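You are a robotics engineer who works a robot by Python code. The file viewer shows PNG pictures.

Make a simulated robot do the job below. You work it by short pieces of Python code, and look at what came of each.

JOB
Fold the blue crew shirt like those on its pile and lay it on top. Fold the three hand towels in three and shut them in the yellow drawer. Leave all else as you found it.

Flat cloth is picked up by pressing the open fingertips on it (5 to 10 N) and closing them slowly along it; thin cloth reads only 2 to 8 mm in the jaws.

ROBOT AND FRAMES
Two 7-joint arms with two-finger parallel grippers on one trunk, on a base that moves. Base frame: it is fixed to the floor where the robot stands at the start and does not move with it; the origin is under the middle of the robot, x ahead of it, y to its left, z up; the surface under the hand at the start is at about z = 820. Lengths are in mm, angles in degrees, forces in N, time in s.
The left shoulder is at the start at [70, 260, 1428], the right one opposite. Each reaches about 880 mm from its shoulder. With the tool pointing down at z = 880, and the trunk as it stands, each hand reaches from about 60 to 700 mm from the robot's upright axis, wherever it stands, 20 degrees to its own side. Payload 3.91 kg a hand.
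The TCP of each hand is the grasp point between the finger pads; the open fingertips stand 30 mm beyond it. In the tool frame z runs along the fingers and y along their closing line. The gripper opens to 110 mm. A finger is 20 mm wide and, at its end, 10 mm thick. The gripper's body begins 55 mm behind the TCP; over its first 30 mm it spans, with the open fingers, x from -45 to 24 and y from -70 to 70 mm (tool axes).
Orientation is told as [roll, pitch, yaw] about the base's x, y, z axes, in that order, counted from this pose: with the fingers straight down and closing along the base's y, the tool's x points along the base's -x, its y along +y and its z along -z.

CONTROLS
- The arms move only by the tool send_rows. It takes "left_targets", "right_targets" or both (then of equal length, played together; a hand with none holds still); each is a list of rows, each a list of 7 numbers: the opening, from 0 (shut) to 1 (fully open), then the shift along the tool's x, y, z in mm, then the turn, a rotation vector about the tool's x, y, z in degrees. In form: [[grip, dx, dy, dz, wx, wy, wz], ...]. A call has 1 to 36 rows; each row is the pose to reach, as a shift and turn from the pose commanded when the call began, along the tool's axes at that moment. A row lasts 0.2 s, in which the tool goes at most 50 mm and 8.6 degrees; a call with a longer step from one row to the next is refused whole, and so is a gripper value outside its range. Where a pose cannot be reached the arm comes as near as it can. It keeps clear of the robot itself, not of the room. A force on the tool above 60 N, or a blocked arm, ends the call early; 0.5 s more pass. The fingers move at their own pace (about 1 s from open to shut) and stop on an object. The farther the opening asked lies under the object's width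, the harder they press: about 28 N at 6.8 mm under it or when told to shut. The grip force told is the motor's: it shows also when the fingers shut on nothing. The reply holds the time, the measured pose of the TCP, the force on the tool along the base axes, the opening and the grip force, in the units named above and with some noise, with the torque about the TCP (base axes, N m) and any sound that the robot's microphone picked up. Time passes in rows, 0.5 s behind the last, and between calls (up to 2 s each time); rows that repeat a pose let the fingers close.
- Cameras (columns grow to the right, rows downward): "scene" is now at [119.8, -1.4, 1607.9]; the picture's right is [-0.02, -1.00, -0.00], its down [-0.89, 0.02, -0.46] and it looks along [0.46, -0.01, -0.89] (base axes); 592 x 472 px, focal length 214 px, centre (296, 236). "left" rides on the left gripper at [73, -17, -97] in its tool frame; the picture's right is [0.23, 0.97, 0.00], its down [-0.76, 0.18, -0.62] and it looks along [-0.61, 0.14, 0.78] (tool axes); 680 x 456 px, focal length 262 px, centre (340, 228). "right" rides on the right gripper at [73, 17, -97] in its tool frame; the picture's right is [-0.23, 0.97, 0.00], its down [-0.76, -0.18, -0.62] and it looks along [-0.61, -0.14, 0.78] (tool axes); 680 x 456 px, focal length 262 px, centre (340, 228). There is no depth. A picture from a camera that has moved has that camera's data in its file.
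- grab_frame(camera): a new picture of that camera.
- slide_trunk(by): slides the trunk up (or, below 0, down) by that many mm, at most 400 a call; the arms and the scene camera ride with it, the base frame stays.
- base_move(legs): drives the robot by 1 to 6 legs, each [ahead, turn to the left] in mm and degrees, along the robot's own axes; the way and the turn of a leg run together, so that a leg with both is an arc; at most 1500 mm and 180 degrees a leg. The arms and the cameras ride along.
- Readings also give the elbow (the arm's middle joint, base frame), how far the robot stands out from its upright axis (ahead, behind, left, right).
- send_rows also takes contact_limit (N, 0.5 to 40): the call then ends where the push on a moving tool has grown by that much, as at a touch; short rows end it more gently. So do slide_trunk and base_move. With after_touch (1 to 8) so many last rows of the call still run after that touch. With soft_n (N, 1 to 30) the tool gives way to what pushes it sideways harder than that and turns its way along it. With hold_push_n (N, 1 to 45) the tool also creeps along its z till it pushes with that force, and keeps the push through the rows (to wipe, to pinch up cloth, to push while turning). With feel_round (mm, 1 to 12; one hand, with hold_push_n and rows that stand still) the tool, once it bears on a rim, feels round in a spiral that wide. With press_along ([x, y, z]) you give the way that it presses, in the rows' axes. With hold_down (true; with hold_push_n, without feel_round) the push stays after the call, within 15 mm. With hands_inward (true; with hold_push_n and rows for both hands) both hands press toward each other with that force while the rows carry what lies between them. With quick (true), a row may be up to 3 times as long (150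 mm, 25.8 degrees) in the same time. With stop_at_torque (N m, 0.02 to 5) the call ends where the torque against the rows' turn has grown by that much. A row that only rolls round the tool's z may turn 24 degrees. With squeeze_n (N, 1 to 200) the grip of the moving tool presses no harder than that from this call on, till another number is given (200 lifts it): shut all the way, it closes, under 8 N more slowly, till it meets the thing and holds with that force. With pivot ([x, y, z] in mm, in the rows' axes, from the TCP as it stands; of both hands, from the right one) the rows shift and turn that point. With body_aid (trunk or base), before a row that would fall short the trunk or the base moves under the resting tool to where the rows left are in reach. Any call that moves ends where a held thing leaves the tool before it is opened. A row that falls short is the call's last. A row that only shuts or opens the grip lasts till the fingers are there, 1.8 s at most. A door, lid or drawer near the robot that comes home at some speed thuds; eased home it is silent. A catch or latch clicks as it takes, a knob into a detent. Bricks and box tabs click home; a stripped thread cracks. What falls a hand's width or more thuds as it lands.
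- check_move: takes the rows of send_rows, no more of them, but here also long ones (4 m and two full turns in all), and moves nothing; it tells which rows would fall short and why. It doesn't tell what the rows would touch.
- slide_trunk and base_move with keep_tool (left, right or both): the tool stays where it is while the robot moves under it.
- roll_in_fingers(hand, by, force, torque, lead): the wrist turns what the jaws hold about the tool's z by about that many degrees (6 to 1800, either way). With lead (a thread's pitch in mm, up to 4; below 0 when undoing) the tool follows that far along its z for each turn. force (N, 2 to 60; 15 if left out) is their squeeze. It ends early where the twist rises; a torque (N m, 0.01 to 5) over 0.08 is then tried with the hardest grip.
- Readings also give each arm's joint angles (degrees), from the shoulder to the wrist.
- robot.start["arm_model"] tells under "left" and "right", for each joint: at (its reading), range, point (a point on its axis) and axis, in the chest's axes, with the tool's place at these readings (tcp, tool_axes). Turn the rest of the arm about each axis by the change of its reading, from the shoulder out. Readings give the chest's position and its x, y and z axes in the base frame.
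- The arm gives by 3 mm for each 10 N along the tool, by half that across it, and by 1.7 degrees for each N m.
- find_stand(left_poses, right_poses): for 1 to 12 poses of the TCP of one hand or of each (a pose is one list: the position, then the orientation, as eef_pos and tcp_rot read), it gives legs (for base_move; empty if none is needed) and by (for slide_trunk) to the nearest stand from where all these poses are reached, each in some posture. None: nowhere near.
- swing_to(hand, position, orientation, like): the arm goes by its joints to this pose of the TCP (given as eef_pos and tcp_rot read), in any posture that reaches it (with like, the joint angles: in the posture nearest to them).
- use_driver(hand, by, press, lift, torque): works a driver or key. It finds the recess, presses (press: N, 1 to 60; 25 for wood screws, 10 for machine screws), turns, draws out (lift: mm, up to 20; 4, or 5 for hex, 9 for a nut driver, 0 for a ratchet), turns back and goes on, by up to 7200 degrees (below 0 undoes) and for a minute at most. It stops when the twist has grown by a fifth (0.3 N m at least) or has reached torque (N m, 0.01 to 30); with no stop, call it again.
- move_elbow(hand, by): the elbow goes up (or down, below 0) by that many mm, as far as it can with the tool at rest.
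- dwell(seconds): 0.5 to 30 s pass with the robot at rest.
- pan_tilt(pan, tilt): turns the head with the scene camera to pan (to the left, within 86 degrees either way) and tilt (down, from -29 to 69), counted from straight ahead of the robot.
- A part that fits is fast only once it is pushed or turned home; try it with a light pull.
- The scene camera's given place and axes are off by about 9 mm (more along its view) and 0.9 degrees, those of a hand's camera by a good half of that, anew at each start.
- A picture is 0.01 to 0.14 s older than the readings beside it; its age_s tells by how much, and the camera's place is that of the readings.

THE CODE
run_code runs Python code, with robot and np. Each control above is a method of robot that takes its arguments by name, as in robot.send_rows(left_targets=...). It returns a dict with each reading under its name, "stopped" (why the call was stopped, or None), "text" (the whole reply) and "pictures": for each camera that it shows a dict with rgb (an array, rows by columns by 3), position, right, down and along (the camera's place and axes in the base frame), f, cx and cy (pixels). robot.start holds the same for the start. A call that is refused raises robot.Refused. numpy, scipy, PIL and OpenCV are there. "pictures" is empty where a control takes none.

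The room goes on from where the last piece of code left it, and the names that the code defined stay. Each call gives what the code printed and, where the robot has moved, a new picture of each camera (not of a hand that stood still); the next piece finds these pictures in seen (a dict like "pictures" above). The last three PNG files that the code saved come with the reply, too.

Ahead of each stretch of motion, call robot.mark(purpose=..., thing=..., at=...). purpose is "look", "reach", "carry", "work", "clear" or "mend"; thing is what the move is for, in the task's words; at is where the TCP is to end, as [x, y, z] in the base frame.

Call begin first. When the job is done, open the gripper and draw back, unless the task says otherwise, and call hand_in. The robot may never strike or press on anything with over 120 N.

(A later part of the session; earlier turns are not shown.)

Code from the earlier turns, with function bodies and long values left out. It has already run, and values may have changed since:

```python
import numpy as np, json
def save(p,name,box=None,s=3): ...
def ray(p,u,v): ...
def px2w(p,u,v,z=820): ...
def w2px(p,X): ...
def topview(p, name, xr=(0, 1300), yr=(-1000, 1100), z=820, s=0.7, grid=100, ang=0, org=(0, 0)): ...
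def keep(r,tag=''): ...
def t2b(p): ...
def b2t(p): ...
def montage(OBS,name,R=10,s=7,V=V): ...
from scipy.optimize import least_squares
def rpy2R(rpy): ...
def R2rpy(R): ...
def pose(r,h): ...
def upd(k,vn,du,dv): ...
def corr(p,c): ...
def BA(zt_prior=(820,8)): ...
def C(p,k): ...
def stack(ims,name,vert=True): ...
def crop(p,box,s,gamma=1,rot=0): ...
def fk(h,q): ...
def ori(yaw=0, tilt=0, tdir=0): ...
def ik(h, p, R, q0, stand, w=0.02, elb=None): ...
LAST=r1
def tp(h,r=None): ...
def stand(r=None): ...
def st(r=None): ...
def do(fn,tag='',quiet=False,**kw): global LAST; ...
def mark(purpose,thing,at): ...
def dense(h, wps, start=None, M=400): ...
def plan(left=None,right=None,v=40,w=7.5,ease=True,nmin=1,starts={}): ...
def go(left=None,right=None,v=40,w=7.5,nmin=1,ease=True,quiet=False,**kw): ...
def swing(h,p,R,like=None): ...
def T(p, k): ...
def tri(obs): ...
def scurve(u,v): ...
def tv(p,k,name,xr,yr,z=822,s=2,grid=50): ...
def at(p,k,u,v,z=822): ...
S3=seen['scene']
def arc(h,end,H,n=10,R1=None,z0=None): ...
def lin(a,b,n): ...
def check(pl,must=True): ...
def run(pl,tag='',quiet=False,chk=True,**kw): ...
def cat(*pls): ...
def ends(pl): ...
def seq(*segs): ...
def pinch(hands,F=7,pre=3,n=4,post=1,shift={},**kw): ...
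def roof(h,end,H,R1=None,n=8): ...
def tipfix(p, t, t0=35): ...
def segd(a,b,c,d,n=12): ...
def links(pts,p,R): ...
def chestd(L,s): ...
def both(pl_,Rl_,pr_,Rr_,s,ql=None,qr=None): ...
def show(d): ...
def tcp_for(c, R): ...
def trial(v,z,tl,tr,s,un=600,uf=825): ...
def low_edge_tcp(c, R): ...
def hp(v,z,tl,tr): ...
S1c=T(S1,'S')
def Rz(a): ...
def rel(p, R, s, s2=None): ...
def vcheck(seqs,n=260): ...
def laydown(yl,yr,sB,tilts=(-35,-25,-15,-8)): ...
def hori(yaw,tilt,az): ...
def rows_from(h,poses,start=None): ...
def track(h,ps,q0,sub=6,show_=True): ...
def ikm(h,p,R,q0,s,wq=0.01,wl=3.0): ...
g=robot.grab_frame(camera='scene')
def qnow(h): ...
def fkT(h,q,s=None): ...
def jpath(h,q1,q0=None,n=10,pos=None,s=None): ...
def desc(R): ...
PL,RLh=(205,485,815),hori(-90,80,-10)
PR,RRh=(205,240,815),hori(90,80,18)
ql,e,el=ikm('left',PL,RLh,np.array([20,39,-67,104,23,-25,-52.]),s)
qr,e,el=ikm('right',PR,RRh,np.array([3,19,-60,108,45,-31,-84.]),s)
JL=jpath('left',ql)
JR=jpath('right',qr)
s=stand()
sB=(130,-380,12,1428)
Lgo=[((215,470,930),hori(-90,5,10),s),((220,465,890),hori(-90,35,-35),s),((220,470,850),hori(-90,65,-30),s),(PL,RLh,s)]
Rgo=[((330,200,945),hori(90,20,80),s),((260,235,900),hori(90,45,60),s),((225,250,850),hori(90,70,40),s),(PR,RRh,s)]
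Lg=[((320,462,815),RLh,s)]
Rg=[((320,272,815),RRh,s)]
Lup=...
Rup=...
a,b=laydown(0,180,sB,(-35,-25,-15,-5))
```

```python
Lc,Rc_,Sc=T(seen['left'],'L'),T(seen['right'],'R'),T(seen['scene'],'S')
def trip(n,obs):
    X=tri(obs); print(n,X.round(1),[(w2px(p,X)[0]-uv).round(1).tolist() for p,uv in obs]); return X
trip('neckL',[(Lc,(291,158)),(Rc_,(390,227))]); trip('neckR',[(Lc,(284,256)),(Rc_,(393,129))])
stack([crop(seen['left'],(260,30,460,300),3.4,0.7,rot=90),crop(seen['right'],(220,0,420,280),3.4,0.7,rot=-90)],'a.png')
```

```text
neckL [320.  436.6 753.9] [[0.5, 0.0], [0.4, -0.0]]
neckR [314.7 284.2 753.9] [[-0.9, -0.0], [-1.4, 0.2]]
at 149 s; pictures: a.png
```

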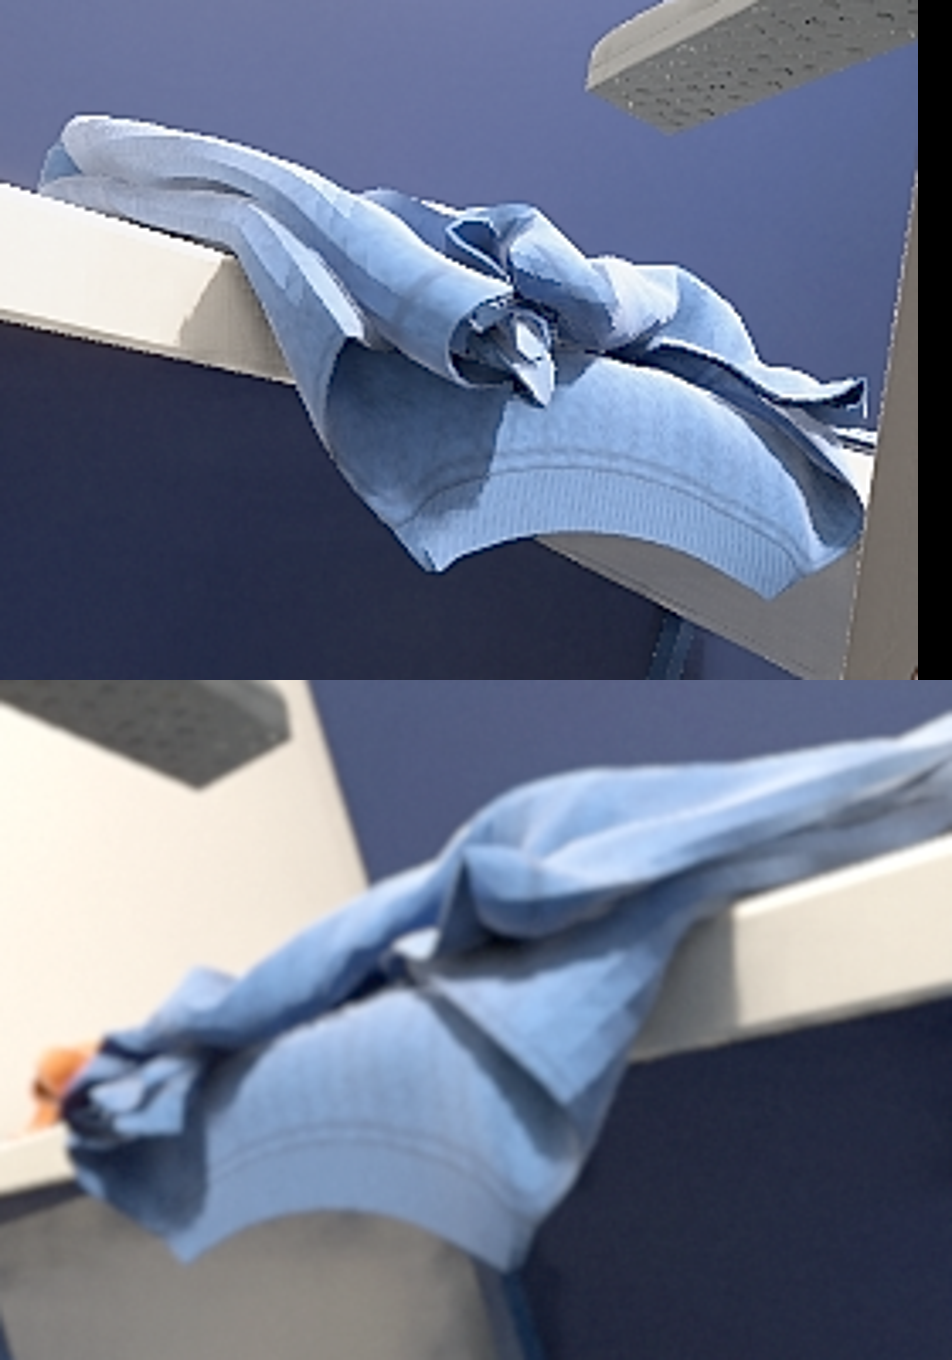

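```python
RLh=hori(-90,87,-8); RRh=hori(90,87,14)
def lp(tip_u,v,zlow,gap,R):
    y=R[:,1]*(1 if R[2,1]>0 else -1)
    return (np.array([tip_u,v,zlow])-R[:,2]*30+y*gap/2,R,gap/110)
st_=[(290,752,110),(358,752,110),(345,776,90),(335,800,66),(335,819,48),(348,820,46)]
Lw=[lp(u,461+(348-u)*0.12*(i==0),z,g_,RLh) for i,(u,z,g_) in enumerate(st_)]; Rw=[lp(u,268-(348-u)*0.2*(i==0),z,g_,RRh) for i,(u,z,g_) in enumerate(st_)]
pl=seq(dict(left=Lw[:2],right=Rw[:2],v=25),dict(left=Lw[2:],right=Rw[2:],v=9,ease=False))
mark('reach','blue crew shirt',Lw[-1][0])
run(pl)
gl=robot.grab_frame(camera='left')['pictures']['left'];gr=robot.grab_frame(camera='right')['pictures']['right']
stack([crop(gl,(200,20,500,330),2.2,0.7,rot=90),crop(gr,(180,20,480,330),2.2,0.7,rot=-90)],'a.png',False)
```

```text
check n=14: every row is in reach
t 152.6 stopped None stand [-236.4  197.3   12.9 1280.5]
  left [319.2 465.4 844.8] [ 87.    0.2 -97.6] F [ 3.8 -2.4 -1.9] gap 47.4 gf 0.2 elb [ -39.  654. 1010.] q [41.0, 26.0, -106.0, 76.0, 58.0, -19.0, -34.0]
  right [320.  261.8 844.3] [-86.7  -0.4 104.3] F [ 0.6  0.7 -1.7] gap 47.4 gf 0.1 elb [ 12. -24. 921.] q [17.0, 6.0, -71.0, 77.0, 64.0, -15.0, -70.0]
   left joints allow a turn about the tool's z of: [150.0, -270.0] | right joints allow a turn about the tool's z of: [180.0, -110.0]
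at 153 s; pictures: scene, right, left, a.png
```

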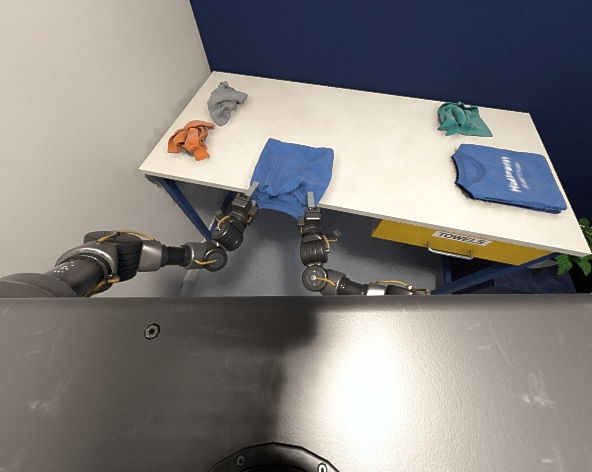

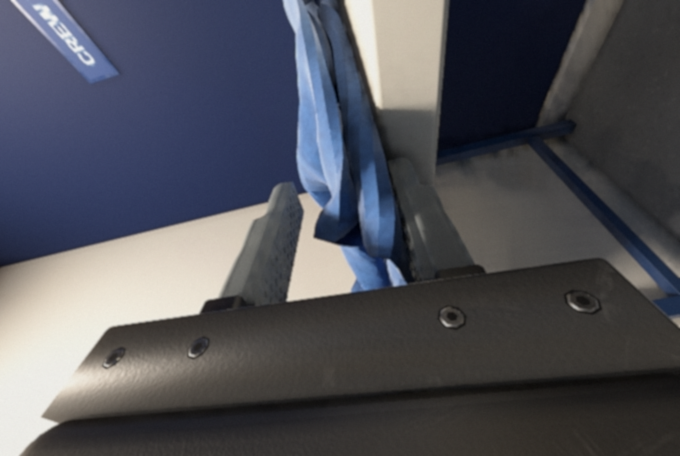

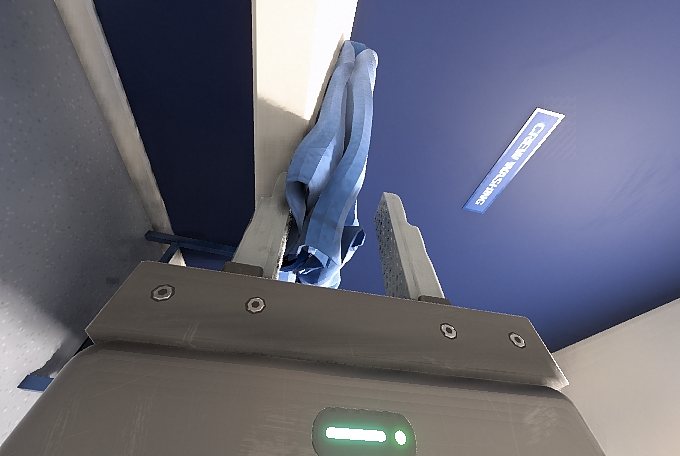

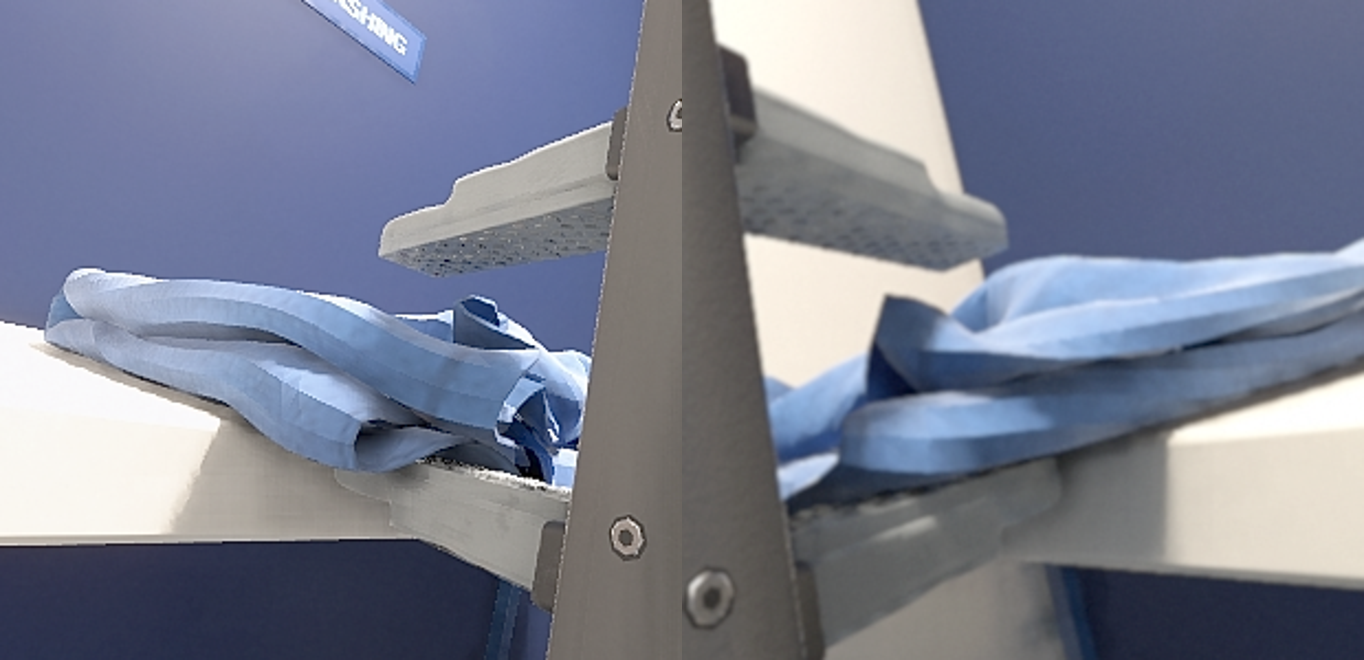

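```python
pL,_=tp('left'); pR,_=tp('right')
pl={h:[(p+[0,0,-dz],R,g_) for dz,g_ in [(5,.3),(10,.18),(14,0),(15,0),(15,0),(15,0)]] for h,p,R in (('left',pL,tp('left')[1]),('right',pR,tp('right')[1]))}
run(pl,chk=False,squeeze_n=25)
```

```text
t 154.4 stopped None stand [-236.5  197.2   12.9 1280.5]
  left [319.8 465.1 829.4] [ 86.9   0.2 -97.7] F [ 4.3 -2.6 -1.1] gap 7.8 gf 23.3 elb [ -41.  644. 1002.] q [40.0, 25.0, -105.0, 72.0, 58.0, -17.0, -32.0]
  right [320.  261.9 829.1] [-86.9  -0.1 104.4] F [ 0.8  0.7 -1.1] gap 7.0 gf 24.0 elb [  9. -19. 920.] q [17.0, 5.0, -71.0, 73.0, 63.0, -12.0, -67.0]
   left joints allow a turn about the tool's z of: [160.0, -270.0] | right joints allow a turn about the tool's z of: [170.0, -120.0]
at 155 s; pictures: scene, right, left
```

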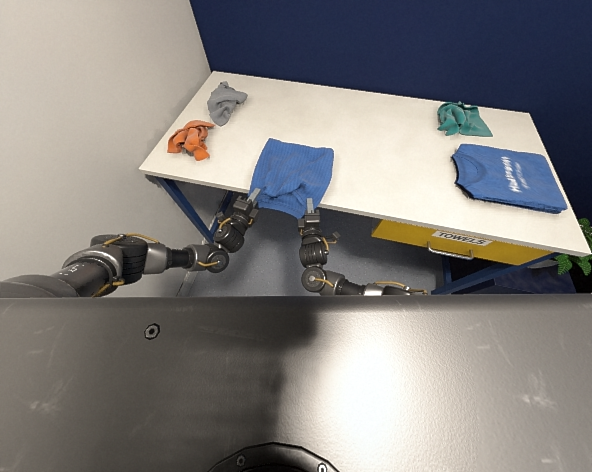

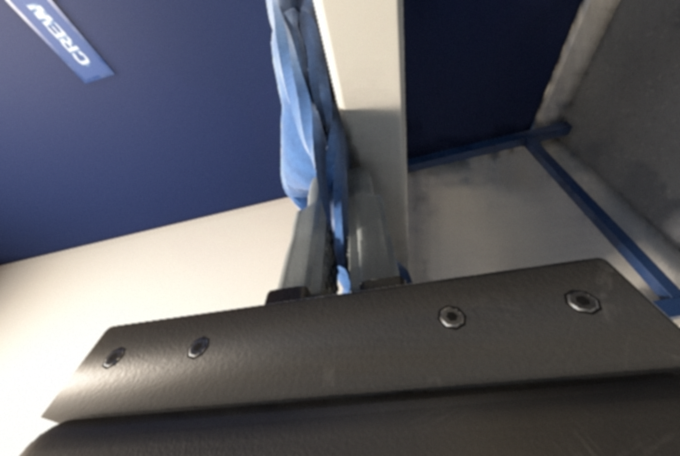

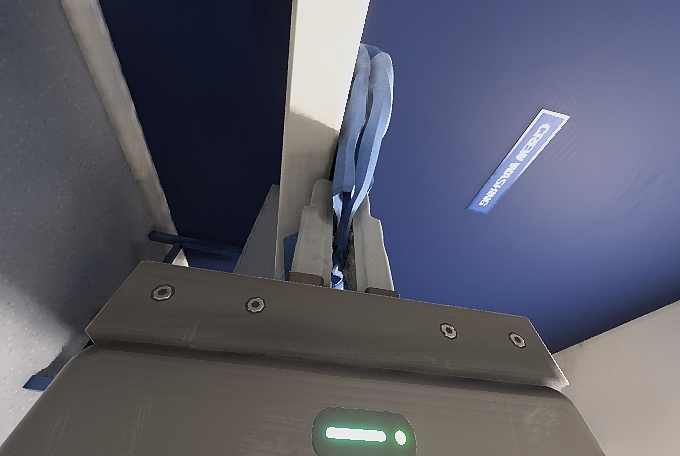

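```python
s=stand()
def pair(c,phi,tl,tr,al,ar,D=208,zt=-15):
    # c: middle of the two held points; phi: heading of the pair; tilts and azimuths relative to it
    out=[]
    for sg,yaw,t,a in ((1,-90,tl,al),(-1,90,tr,ar)):
        R=Rz(phi)@hori(yaw,t,a); p=np.array(c,float)+Rz(phi)@[0,sg*D/2,0]-R[:,2]*zt; out.append((p,R))
    return out
pL,RL=tp('left'); pR,RR=tp('right'); print((pL-15*RL[:,2]),(pR-15*RR[:,2]))
res=[]
for a in (10,18,26,34):
  for variant in range(3):
    prof=[[(330,930,80),(360,1060,65),(370,1160,45),(360,1200,20)],[(340,950,85),(370,1100,80),(380,1190,55),(360,1200,20)],[(340,900,70),(370,1000,50),(370,1120,30),(360,1200,15)]][variant]
    W=[pair((u,362,z),0,t,t,-min(a,8+a*.5) if i==0 else -a,a+8) for i,(u,z,t) in enumerate(prof)]
    r=robot.check_move(left_targets=rows_from('left',[(*w[0],0) for w in W]),right_targets=rows_from('right',[(*w[1],0) for w in W]))
    print(a,variant,r['text'][:230])
```

```text
[304.94208734 467.07162994 830.21117725] [305.46605079 258.16205575 829.91118096]
10 0 right hand would fall short: row 3, 4 (row 3: the arm would meet the robot's body; short by 85.0 mm and 17.0 degrees; another posture of the arm reaches the last pose; with body_aid the robot looks for a place from which the rows 
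10 1 right hand would fall short: row 3, 4 (row 3: the arm would meet the robot's body; short by 52.0 mm and 15.0 degrees; another posture of the arm reaches the last pose; with body_aid the robot looks for a place from which the rows 
10 2 right hand would fall short: row 3, 4 (row 3: joint 6 at its end (1 is at the shoulder); short by 15.0 mm and 3.0 degrees; another posture of the arm reaches the last pose; with body_aid the robot looks for a place from which the 
18 0 right hand would fall short: row 4 (row 4: joint 6 at its end (1 is at the shoulder); short by 32.0 mm and 20.0 degrees; another posture of the arm reaches the last pose; with body_aid the robot looks for a place from which the ro
18 1 right hand would fall short: row 4 (row 4: joint 6 at its end (1 is at the shoulder); short by 18.0 mm and 23.0 degrees; another posture of the arm reaches the last pose; with body_aid the robot looks for a place from which the ro
18 2 right hand would fall short: row 3, 4 (row 3: joint 6 at its end (1 is at the shoulder); short by 9.0 mm and 2.0 degrees; another posture of the arm reaches the last pose; with body_aid the robot looks for a place from which the r
26 0 every row is in reach
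26 1 every row is in reach
26 2 every row is in reach
34 0 every row is in reach
34 1 every row is in reach
34 2 every row is in reach
at 156 s; pictures: scene
```

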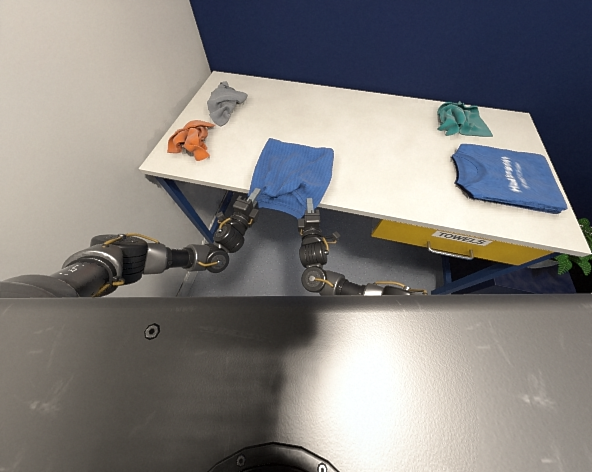

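```python
s=stand(); sB=(130,-380,12,1428)
best=None
for phi,al,ar in [(12,-16,22),(10,-18,26),(6,-22,30),(0,-26,34)]:
    W=[pair((335,362,900),phi*.4,72,72,al*.75,ar*.85),pair((370,362,1000),phi*.8,50,50,al,ar),pair((375,358,1075),phi,30,30,al,ar),pair((365,350,1090),phi+8,15,15,al*.3,ar*.3)]
    pl=plan(left=[w[0] for w in W],right=[w[1] for w in W],v=30,w=7)
    W2=[pair((330,280,1090),45,12,12,0,0)]
    LD=[pair((632,v,z),90,t,t,0,0) for v,z,t in [(-575,1185,-35),(-485,1085,-25),(-390,985,-15),(-315,910,-5)]]
    ok=vcheck({h:[(p,R,s) for p,R,_ in pl[h]]+[(*w[k],s) for w in W2]+[(*w[k],sB) for w in LD] for k,h in enumerate(('left','right'))},400)
    if ok: best=pl; break
print(phi)
if best:
    mark('carry','blue crew shirt',W[-1][0][0]); run(best,chk=False)
    do('slide_trunk',by=140)
```

```text
right hand would fall short: row 19 (row 19: joint 3 at its end (1 is at the shoulder); short by 23.0 mm and 2.0 degrees; another posture of the arm reaches the last pose; with body_aid the robot looks for a place from which the rows are in reach)
right hand would fall short: row 19 (row 19: joint 3 at its end (1 is at the shoulder); short by 23.0 mm and 2.0 degrees; another posture of the arm reaches the last pose; with body_aid the robot looks for a place from which the rows are in reach)
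right hand would fall short: row 20 (row 20: joint 3 at its end (1 is at the shoulder); short by 23.0 mm and 2.0 degrees; another posture of the arm reaches the last pose; with body_aid the robot looks for a place from which the rows are in reach)
right hand would fall short: row 20 (row 20: joint 3 at its end (1 is at the shoulder); short by 23.0 mm and 2.0 degrees; another posture of the arm reaches the last pose; with body_aid the robot looks for a place from which the rows are in reach)
0
at 156 s; pictures: scene
```

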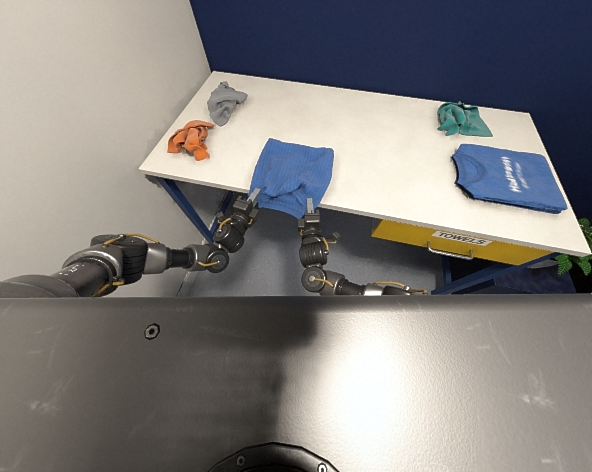

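```python
phi,al,ar=12,-16,22
W=[pair((335,362,900),phi*.4,72,72,al*.75,ar*.85),pair((370,362,1000),phi*.8,50,50,al,ar),pair((375,358,1075),phi,30,30,al,ar),pair((365,350,1090),phi+8,15,15,al*.3,ar*.3)]
pl=plan(left=[w[0] for w in W],right=[w[1] for w in W],v=30,w=7)
good=[]
for sB in [(170,-370,12,1400),(170,-380,8,1400),(190,-360,12,1400),(160,-370,15,1380)]:
    LD=[pair((632,v,z),90,t,t,0,0) for v,z,t in [(-575,1185,-35),(-485,1085,-28),(-390,985,-20),(-315,905,-12),(-270,905,0)]]
    print(sB,end=' ')
    if vcheck({h:[(p,R,s) for p,R,_ in pl[h]]+[(*w[k],s) for w in W2]+[(*w[k],sB) for w in LD] for k,h in enumerate(('left','right'))},300): good.append(sB)
if good:
    mark('carry','blue crew shirt',W[-1][0][0]); run(pl)
    do('slide_trunk',by=120)
```

```text
(170, -370, 12, 1400) left hand would fall short: row 16, 17 (row 16: joint 2, 5, 7 at its end (1 is at the shoulder); short by 49.0 mm and 8.0 degrees; the last pose is in reach with the trunk moved by -50.0 mm; with body_aid the robot looks for a place from which the rows are in reach)
right hand would fall short: row 
(170, -380, 8, 1400) left hand would fall short: row 16, 17, 18 (row 16: joint 5, 7 at its end (1 is at the shoulder); short by 87.0 mm and 18.0 degrees; another posture of the arm reaches the last pose; with body_aid the robot looks for a place from which the rows are in reach)
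right hand would fall short: row 18, 19, 
(190, -360, 12, 1400) left hand would fall short: row 16, 17, 18 (row 16: joint 5, 7 at its end (1 is at the shoulder); short by 102.0 mm and 17.0 degrees; the last pose is in reach with the trunk moved by -50.0 mm; with body_aid the robot looks for a place from which the rows are in reach)
right hand would fall short: r
(160, -370, 15, 1380) left hand would fall short: row 16, 17 (row 16: joint 2, 7 at its end (1 is at the shoulder); short by 46.0 mm and 7.0 degrees; the last pose is in reach with the trunk moved by -50.0 mm; with body_aid the robot looks for a place from which the rows are in reach)
right hand would fall short: row 19
at 156 s; pictures: scene
```

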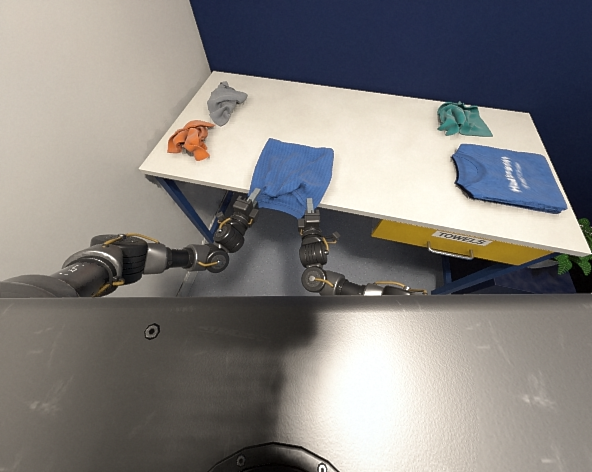

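```python
mark('carry','blue crew shirt',W[-1][0][0]); run(pl)
do('slide_trunk',by=140)
```

```text
check n=14: every row is in reach
t 160.0 stopped None stand [-236.   197.1   12.9 1279.3]
  left [ 332.8  448.4 1075.6] [ 15.4  -0.2 -75. ] F [ 1.2 -1.8 -0.6] gap 7.7 gf 23.4 elb [ 117.  612. 1341.] q [100.0, 14.0, -96.0, 85.0, -83.0, -5.0, 73.0]
  right [ 404.4  253.4 1076.2] [-15.2  -0.3 116.1] F [-0.1  1.1 -0.7] gap 6.8 gf 24.0 elb [ 267.    1. 1316.] q [96.0, 12.0, -88.0, 75.0, -84.0, -7.0, 50.0]
   left joints allow a turn about the tool's z of: [260.0, -100.0] | right joints allow a turn about the tool's z of: [120.0, -250.0]
t 162.8 stopped None stand [-235.5  197.5   12.9 1419. ]
  left [ 333.   448.8 1214.5] [ 15.   -0.3 -74.7] F [ 1.  -1.4 -0.6] gap 7.7 gf 23.7 elb [ 117.  612. 1479.] q [100.0, 14.0, -96.0, 85.0, -83.0, -5.0, 73.0]
  right [ 405.1  253.9 1214.7] [-15.2  -0.2 116.2] F [-0.2  1.1 -1. ] gap 6.8 gf 23.7 elb [ 267.    1. 1458.] q [96.0, 12.0, -89.0, 75.0, -84.0, -7.0, 50.0]
at 163 s; pictures: scene, right, left
```

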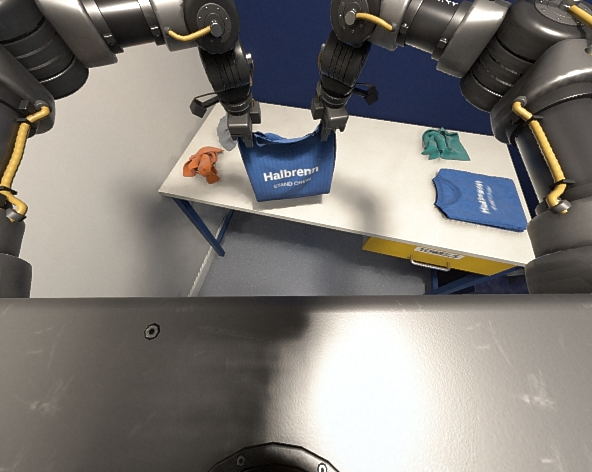

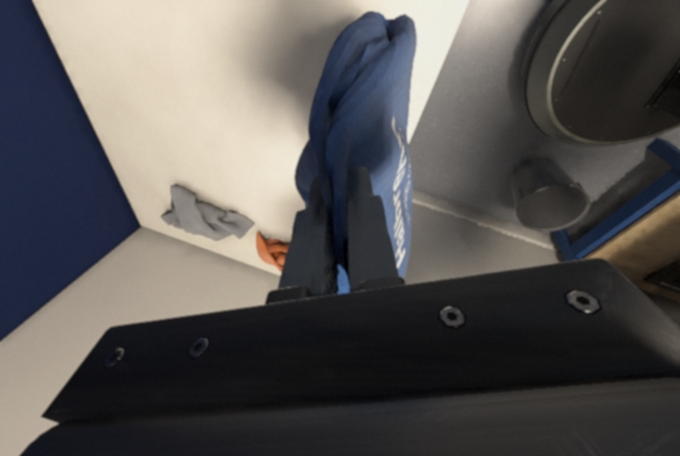

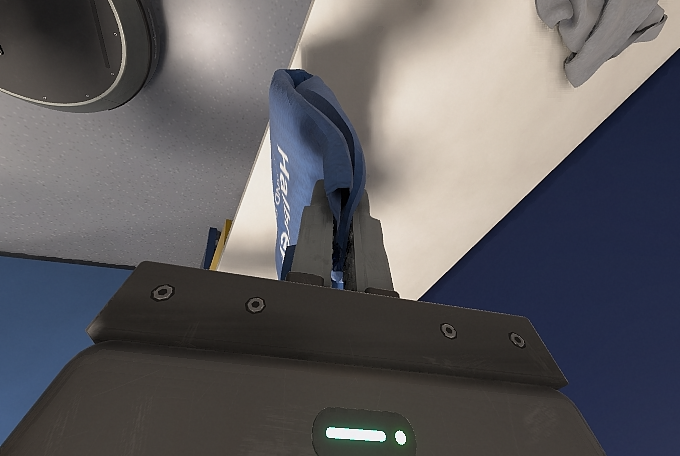

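```python
Lc,Rc_,Sc=T(seen['left'],'L'),T(seen['right'],'R'),T(seen['scene'],'S')
stack([crop(seen['scene'],(210,90,370,220),7,0.8)],'a.png')
trip('botL',[(Lc,(279,70)),(Sc,(258,201.5))]); trip('botR',[(Rc_,(405,15)),(Sc,(329,192))])
for h in('left','right'): p,R=tp(h); print(p+30*R[:,2])
tv(S3,'S','b.png',(440,840),(-680,-200),z=845,s=2.2,grid=20);
```

```text
botL [324.  461.1 928.7] [[-0.2, -0.4], [0.1, -0.1]]
botR [420.9 202.4 939.3] [[-0.9, 2.2], [0.5, 0.2]]
[ 340.57404795  450.67364545 1185.52262243]
[ 412.10405359  257.45573188 1185.74968154]
at 163 s; pictures: a.png, b.png
```

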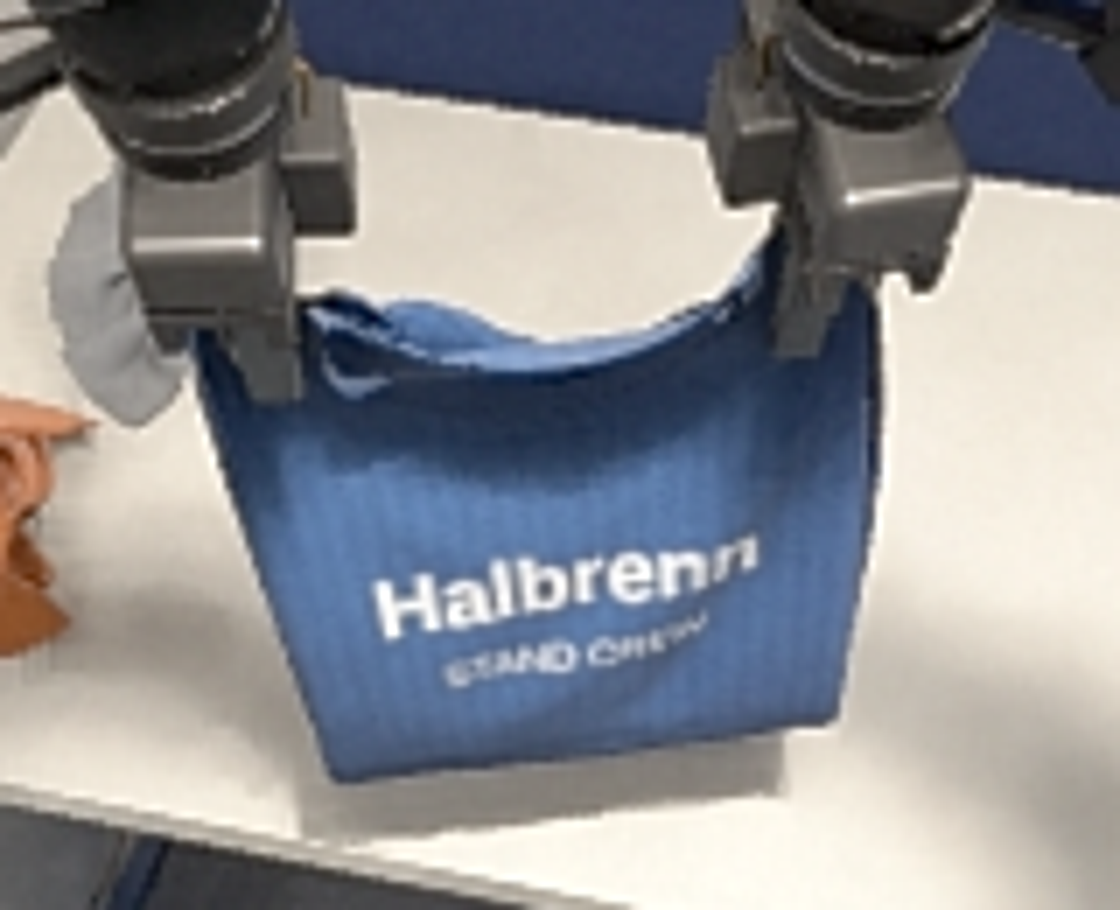

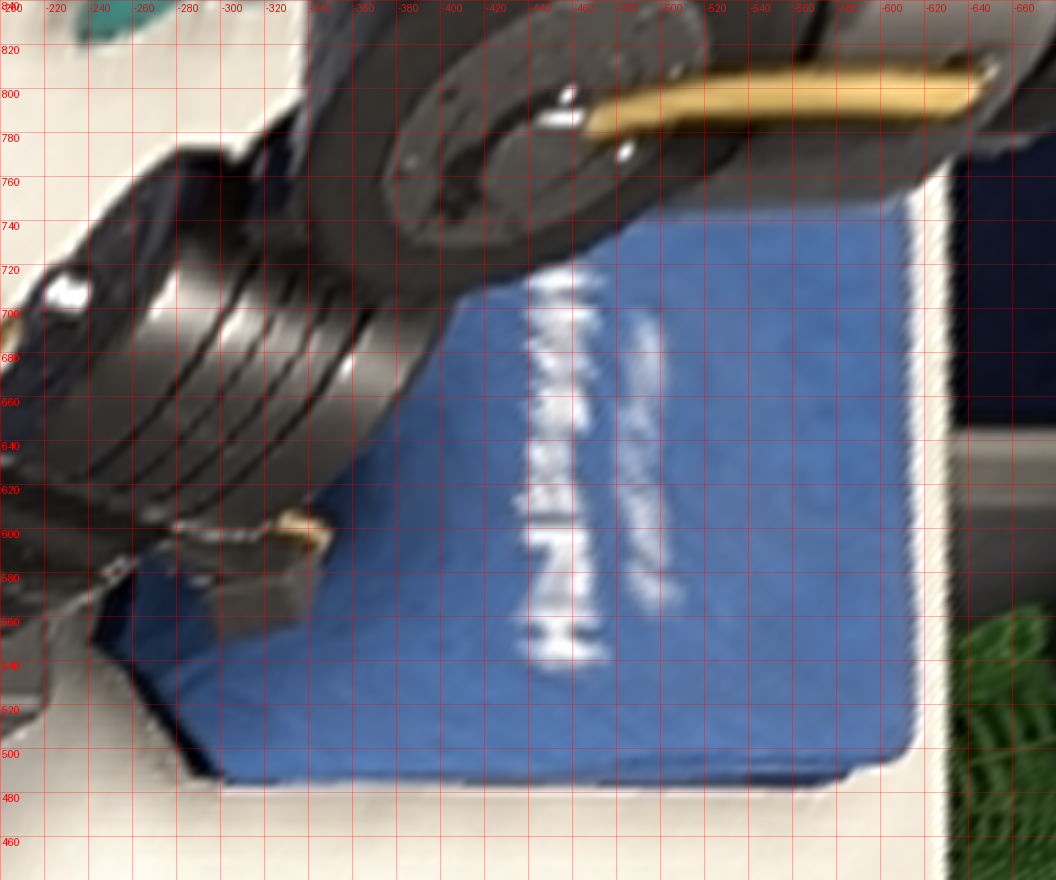

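```python
def pairt(c,phi,tl,tr,al=0,ar=0,D=205):  # c: middle of the two fingertips
    return pair(c,phi,tl,tr,al,ar,D=D,zt=30)
def LDpath(tls,trs,al=-8):
    pts=[(606,-590,1135),(608,-588,1100),(613,-515,1060),(618,-445,1003),(623,-390,935),(626,-348,870)]
    return [pairt(c,88,tl,tr,al,0) for c,tl,tr in zip(pts,tls,trs)]
s=stand()
for sB in [(130,-380,12,1419),(130,-400,10,1380),(150,-400,8,1380),(140,-380,8,1380),(150,-420,12,1380),(140,-400,8,1350)]:
    LD=LDpath([-38,-38,-36,-34,-32,-30],[-30,-30,-26,-22,-18,-15])
    W2=[pairt((300,250,1170),50,-5,-5)]
    print(sB,end=' '); vcheck({h:[(*w[k],s) for w in W2]+[(*w[k],sB) for w in LD] for k,h in enumerate(('left','right'))},420)
```

```text
(130, -380, 12, 1419) right hand would fall short: row 7 (row 7: joint 3 at its end (1 is at the shoulder); short by 30.0 mm and 1.0 degrees; another posture of the arm reaches the last pose; with body_aid the robot looks for a place from which the rows are in reach)
(130, -400, 10, 1380) right hand would fall short: row 7 (row 7: joint 2, 3 at its end (1 is at the shoulder); short by 39.0 mm and 1.0 degrees; another posture of the arm reaches the last pose; with body_aid the robot looks for a place from which the rows are in reach)
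(150, -400, 8, 1380) right hand would fall short: row 7 (row 7: joint 2, 3 at its end (1 is at the shoulder); short by 30.0 mm and 1.0 degrees; another posture of the arm reaches the last pose; with body_aid the robot looks for a place from which the rows are in reach)
(140, -380, 8, 1380) right hand would fall short: row 7 (row 7: joint 2, 3 at its end (1 is at the shoulder); short by 20.0 mm and 1.0 degrees; another posture of the arm reaches the last pose; with body_aid the robot looks for a place from which the rows are in reach)
(150, -420, 12, 1380) right hand would fall short: row 7 (row 7: joint 2, 3 at its end (1 is at the shoulder); short by 16.0 mm and 0.0 degrees; another posture of the arm reaches the last pose; with body_aid the robot looks for a place from which the rows are in reach)
(140, -400, 8, 1350) right hand would fall short: row 7 (row 7: joint 2, 3 at its end (1 is at the shoulder); short by 28.0 mm and 1.0 degrees; another posture of the arm reaches the last pose; with body_aid the robot looks for a place from which the rows are in reach)
at 165 s; pictures: scene
```

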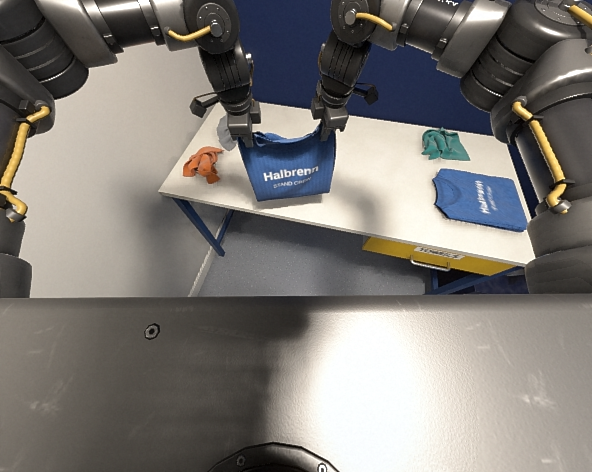

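```python
good=[]
for sB in [(150,-390,14,1380),(145,-380,12,1380),(160,-400,14,1380),(150,-400,17,1380),(160,-380,10,1380),(150,-390,15,1419)]:
    LD=LDpath([-40,-40,-36,-34,-32,-30],[-30,-30,-26,-22,-18,-15],al=-10)+[pairt((626,-265,868),88,0,12,-5,0)]
    print(sB,end=' '); 
    if vcheck({h:[(*w[k],s) for w in W2]+[(*w[k],sB) for w in LD] for k,h in enumerate(('left','right'))},130): good.append(sB)
def drive_sim(s,legs):
    u,v,hd=s[:3]; out=[]
    for L,t in legs:
        for i in range(20):
            hd+=t/40; u+=L/20*np.cos(np.radians(hd)); v+=L/20*np.sin(np.radians(hd)); hd+=t/40; out.append((u,v,hd))
    return np.array(out)
def legs_to(goal,t1,t3,s=None,L1=0):
    # turn t1 (arc L1), straight, arc t3
    s=stand() if s is None else s
    def f(x): return drive_sim(s,[[L1,x[0]],[x[1],0],[t3*abs(x[2])*0+t3,goal[2]-s[2]-x[0]]])[-1,:2]-goal[:2]
    x=least_squares(lambda x:np.r_[f(x),x[2]],[t1,300,0]).x
    return [[float(L1),float(x[0])],[float(x[1]),0.0],[float(t3),float(goal[2]-s[2]-x[0])]]
if good:
    lg=legs_to(np.array(good[0][:3],float),-70,220,L1=150); print(lg); tr=drive_sim(s,lg); print(tr[::6].round(), np.hypot(tr[:,0]-380,tr[:,1]+631).min())
```

```text
(150, -390, 14, 1380) every row is in reach
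(145, -380, 12, 1380) every row is in reach
(160, -400, 14, 1380) every row is in reach
(150, -400, 17, 1380) every row is in reach
(160, -380, 10, 1380) every row is in reach
(150, -390, 15, 1419) every row is in reach
[[150.0, -89.19813613730841], [426.14140068515354, 0.0], [220.0, 90.2981361373084]]
[[-228.  199.    8.]
 [-184.  195.  -18.]
 [-146.  172.  -45.]
 [-122.  134.  -72.]
 [ -95.   23.  -76.]
 [ -65. -101.  -76.]
 [ -35. -225.  -76.]
 [  -8. -318.  -63.]
 [  35. -368.  -36.]
 [  95. -393.   -9.]] 333.13810949814814
at 165 s; pictures: scene
```

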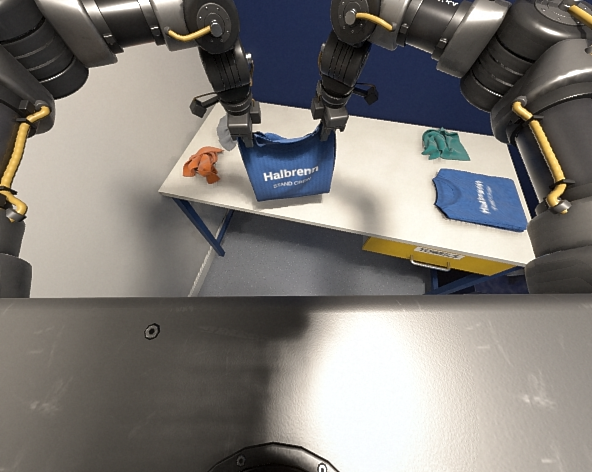

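```python
print('door',px2w(S1c,425,300,0).round(),px2w(S1c,439,349,0).round())
sB=(150,-390,15,1419); s=stand()
st0=pairt((606,-590,1175),88,-40,-30,-10,0)
Wt=[pairt((330,260,1182),45,0,0,-5,0),[rel(p,R,sB) for p,R in st0]]
mark('carry','blue crew shirt',(505,-570,1200))
go(left=[w[0] for w in Wt],right=[w[1] for w in Wt],v=32,w=6)
lg=legs_to(np.array(sB[:3],float),-70,220,L1=150); print(lg)
do('base_move',legs=lg)
```

```text
door [  299. -1054.     0.] [  -32. -1033.     0.]
check n=18: every row is in reach
t 169.4 stopped None stand [-236.1  197.2   12.9 1424.1]
  left [ 113.6    7.9 1197.2] [-39.8  -0.2 -14.3] F [0.1 1.3 0.2] gap 7.6 gf 23.4 elb [ 145.  408. 1393.] q [85.0, -17.0, -89.0, 92.0, -54.0, 1.0, 170.0]
  right [ 315.7  -12.2 1203.1] [ 30.2   0.  175.9] F [-1.7  0.1 -0.7] gap 6.8 gf 23.8 elb [ 240.  -53. 1574.] q [118.0, 17.0, -138.0, 104.0, -78.0, 19.0, -0.0]
   left joints allow a turn about the tool's z of: [200.0, -10.0] | right joints allow a turn about the tool's z of: [170.0, -170.0]
[[150.0, -89.22640879425498], [427.5082471442741, 0.0], [220.0, 91.32640879425497]]
t 180.7 stopped None stand [ 161.7 -394.    15.2 1424.1]
  left [ 517.5 -572.1 1196.6] [-39.9   0.  -12.2] F [-0.5  1.2 -0.1] gap 7.6 gf 23.9 elb [ 536. -171. 1392.] q [85.0, -17.0, -88.0, 92.0, -54.0, 1.0, 170.0]
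  right [ 719.8 -584.1 1203. ] [ 30.2  -0.1 178.2] F [-1.2  0.  -0.9] gap 6.7 gf 23.3 elb [ 645. -629. 1574.] q [118.0, 17.0, -138.0, 104.0, -78.0, 19.0, -1.0]
   cut short: leg 3
at 181 s; pictures: scene, right, left
```

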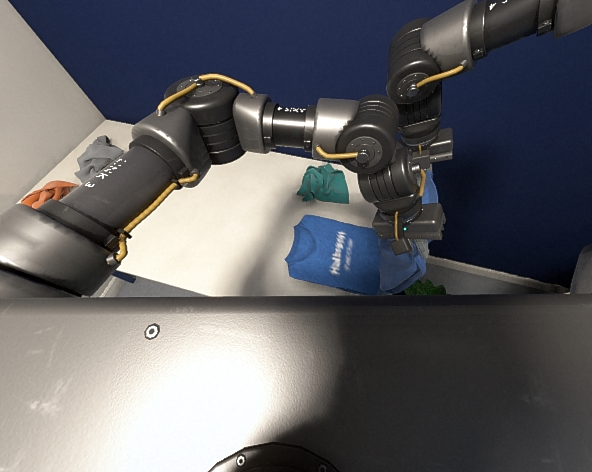

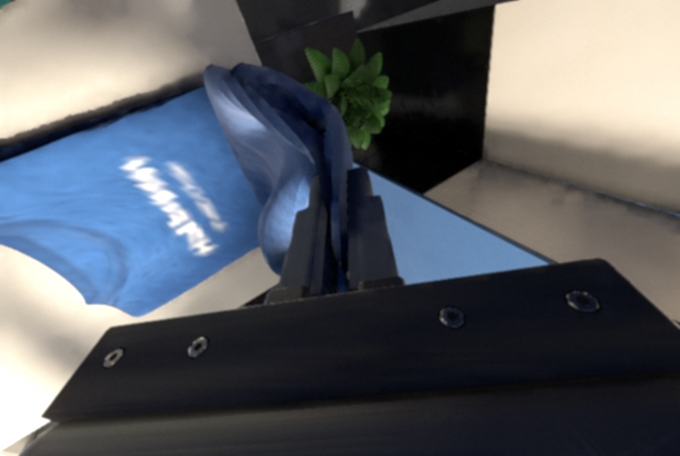

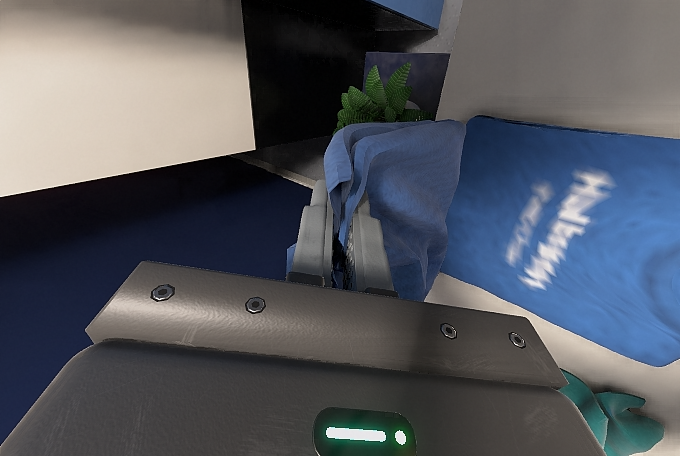

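```python
print(LAST['text']); print({k:v for k,v in LAST.items() if k not in('text','pictures') and not k.startswith(('left','right'))})
Lc,Rc_,Sc=T(seen['left'],'L'),T(seen['right'],'R'),T(seen['scene'],'S')
stack([crop(seen['scene'],(270,150,460,310),6,0.7)],'a.png')
for n,c,uv in [('L fold near',Lc,(484,116)),('L fold far',Lc,(441,270)),('R neck',Rc_,(88,303)),('R sh near',Rc_,(135,316))]: print(n,px2w(c,*uv,843).round())
print('bottom near',px2w(Lc,466,122,922).round(),'far',px2w(Rc_,208,67,925).round())
tv(seen['scene'],'S','b.png',(440,840),(-680,-200),z=843,s=2.2,grid=20);
```

```text
time: 180.7
left_eef_pos: [305.5, -708.3, 1196.6]
left_tcp_rot: [-39.9, 0.0, -31.0]
left_ft_force: [-0.1, 1.3, -0.1]
left_torque: [-0.17, -0.21, 0.12]
left_finger_gap: 7.6
left_grip_force: 23.9
left_joint angles: [84.6, -17.4, -88.5, 91.8, -53.9, 1.2, 170.5]
left_elbow: [452.0, -335.0, 1392.0]
right_eef_pos: [493.2, -784.9, 1203.0]
right_tcp_rot: [30.2, -0.1, 159.4]
right_ft_force: [-1.1, 0.4, -0.9]
right_torque: [0.03, -0.06, -0.04]
right_finger_gap: 6.7
right_grip_force: 23.3
right_joint angles: [117.6, 17.3, -137.8, 104.4, -78.4, 19.2, -0.7]
right_elbow: [408.0, -803.0, 1574.0]
trunk travel left (down, up): [-934.0, 6.0]
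robot x, y, heading: [28.2, -428.6, -3.6]
stands out: [600.0, 280.0, 330.0, 430.0]
chest position: [26.1, -425.1, 1424.1]
chest axes: [[0.998, -0.0625, -0.0008], [0.0625, 0.998, -0.0002], [0.0008, 0.0001, 1.0]]
head pan, tilt: [0.0, 61.9]
cut short: leg 3
{'stopped': None, 'time': 180.7, 'trunk travel left (down, up)': [-934.0, 6.0], 'robot x, y, heading': [28.2, -428.6, -3.6], 'stands out': [600.0, 280.0, 330.0, 430.0], 'chest position': [26.1, -425.1, 1424.1], 'chest axes': [[0.998, -0.0625, -0.0008], [0.0625, 0.998, -0.0002], [0.0008, 0.0001, 1.0]], 'head pan, tilt': [0.0, 61.9], 'cut short': 'leg 3'}
L fold near [ 490. -593.  843.]
L fold far [ 765. -582.  843.]
R neck [ 549. -270.  843.]
R sh near [ 484. -295.  843.]
bottom near [ 492. -595.  922.] far [ 780. -592.  925.]
at 181 s; pictures: a.png, b.png
```

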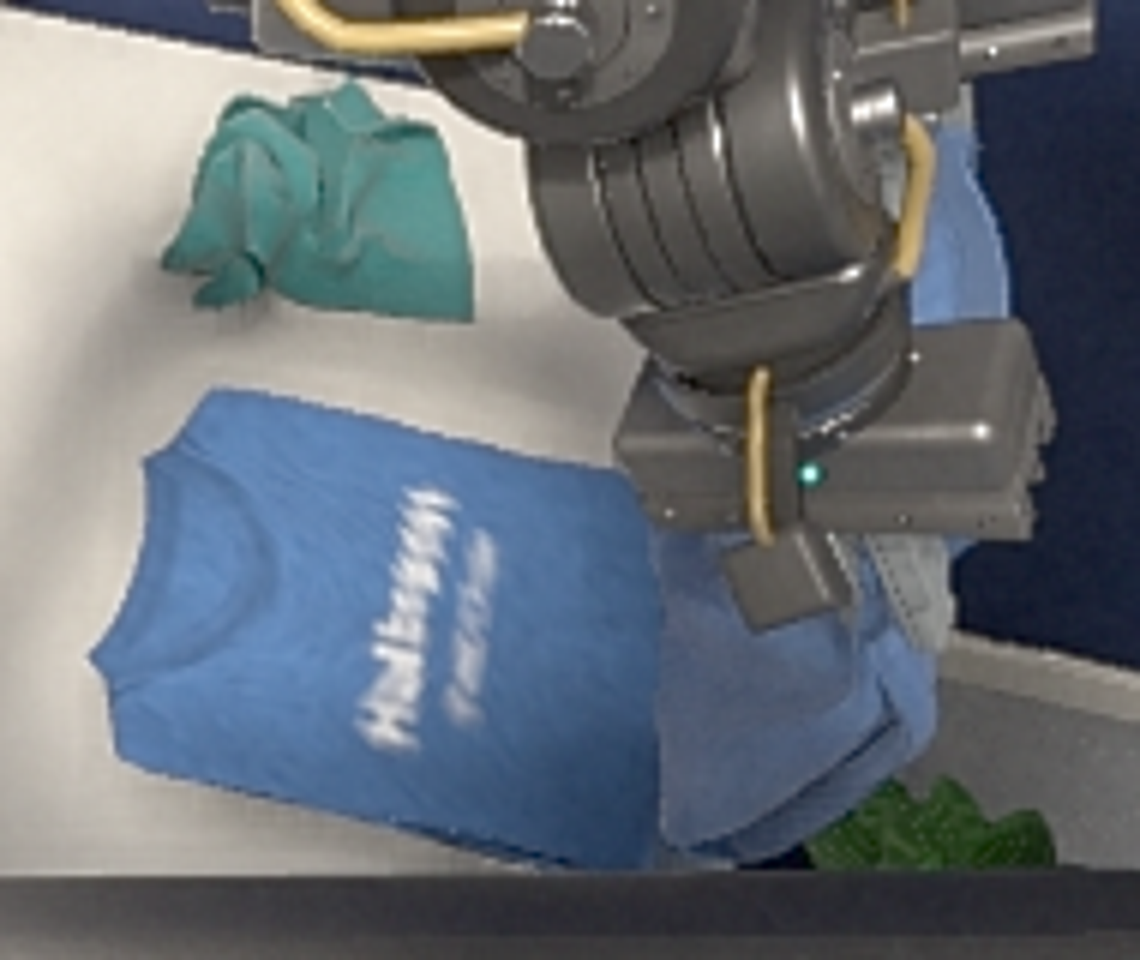

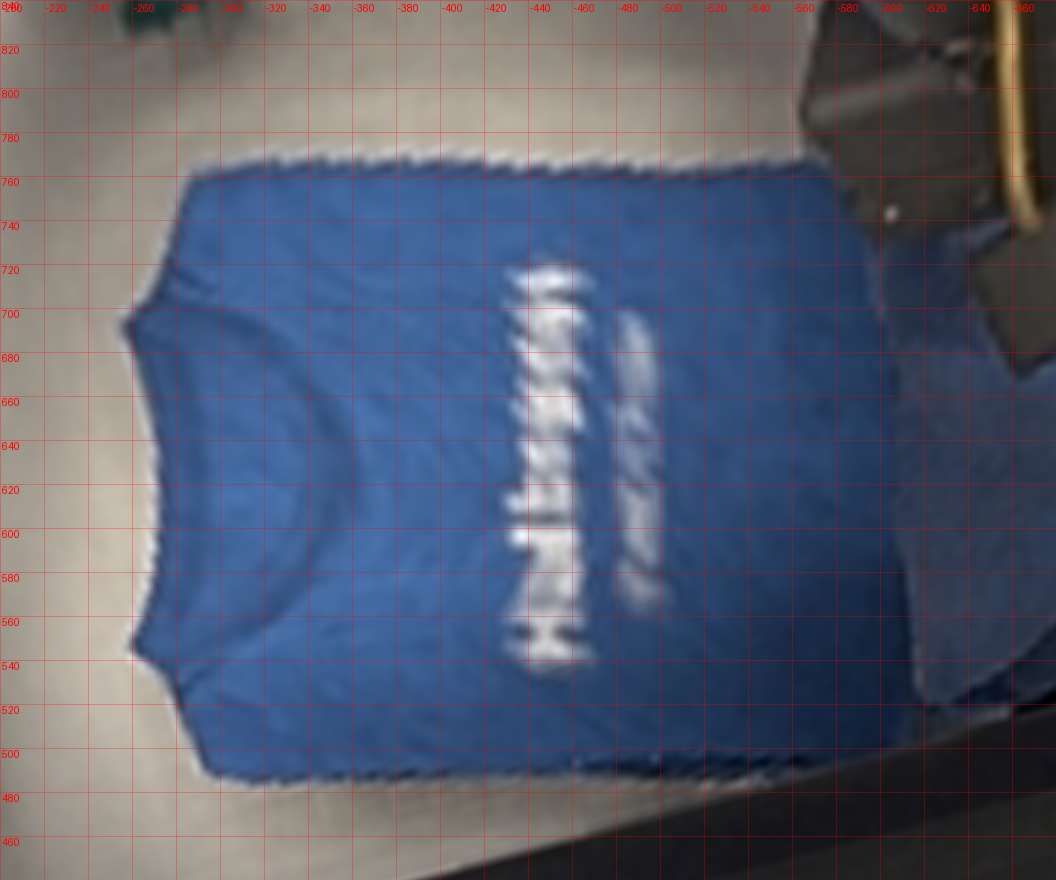

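```python
pts=[(609,-584,1130),(610,-578,1096),(614,-510,1060),(618,-442,1003),(622,-388,935),(625,-350,872)]
LD=[pairt(c,89,tl,tr,al,0) for c,tl,tr,al in zip(pts,[-40,-40,-38,-36,-34,-32],[-30,-30,-28,-25,-22,-20],[-10,-10,-9,-7,-4,-2])]
pl=plan(left=[w[0] for w in LD],right=[w[1] for w in LD],v=24)
mark('carry','blue crew shirt',LD[-1][0][0])
run(pl)
g=robot.grab_frame(camera='scene')
tv(g['pictures']['scene'],'S','a.png',(440,840),(-680,-200),z=860,s=2.2,grid=20);
```

```text
check n=19: right hand would fall short: row 18, 19 (row 18: joint 2, 3 at its end (1 is at the shoulder); short by 8.0 mm and 0.0 degrees; the last pose is in reach with the trunk moved by -250.0 mm; with body_aid the robot looks for a place from which the rows are in reach)
Traceback (most recent call last):
  File "code79", line 6, in <module>
    run(pl)
    ~~~^^^^
  File "code24", line 10, in run
    if chk: check(pl)
            ~~~~~^^^^
  File "code24", line 7, in check
    if must and not ok: raise RuntimeError('not in reach')
                        ^^^^^^^^^^^^^^^^^^^^^^^^^^^^^^^^^^
RuntimeError: not in reach
at 182 s; pictures: scene
```

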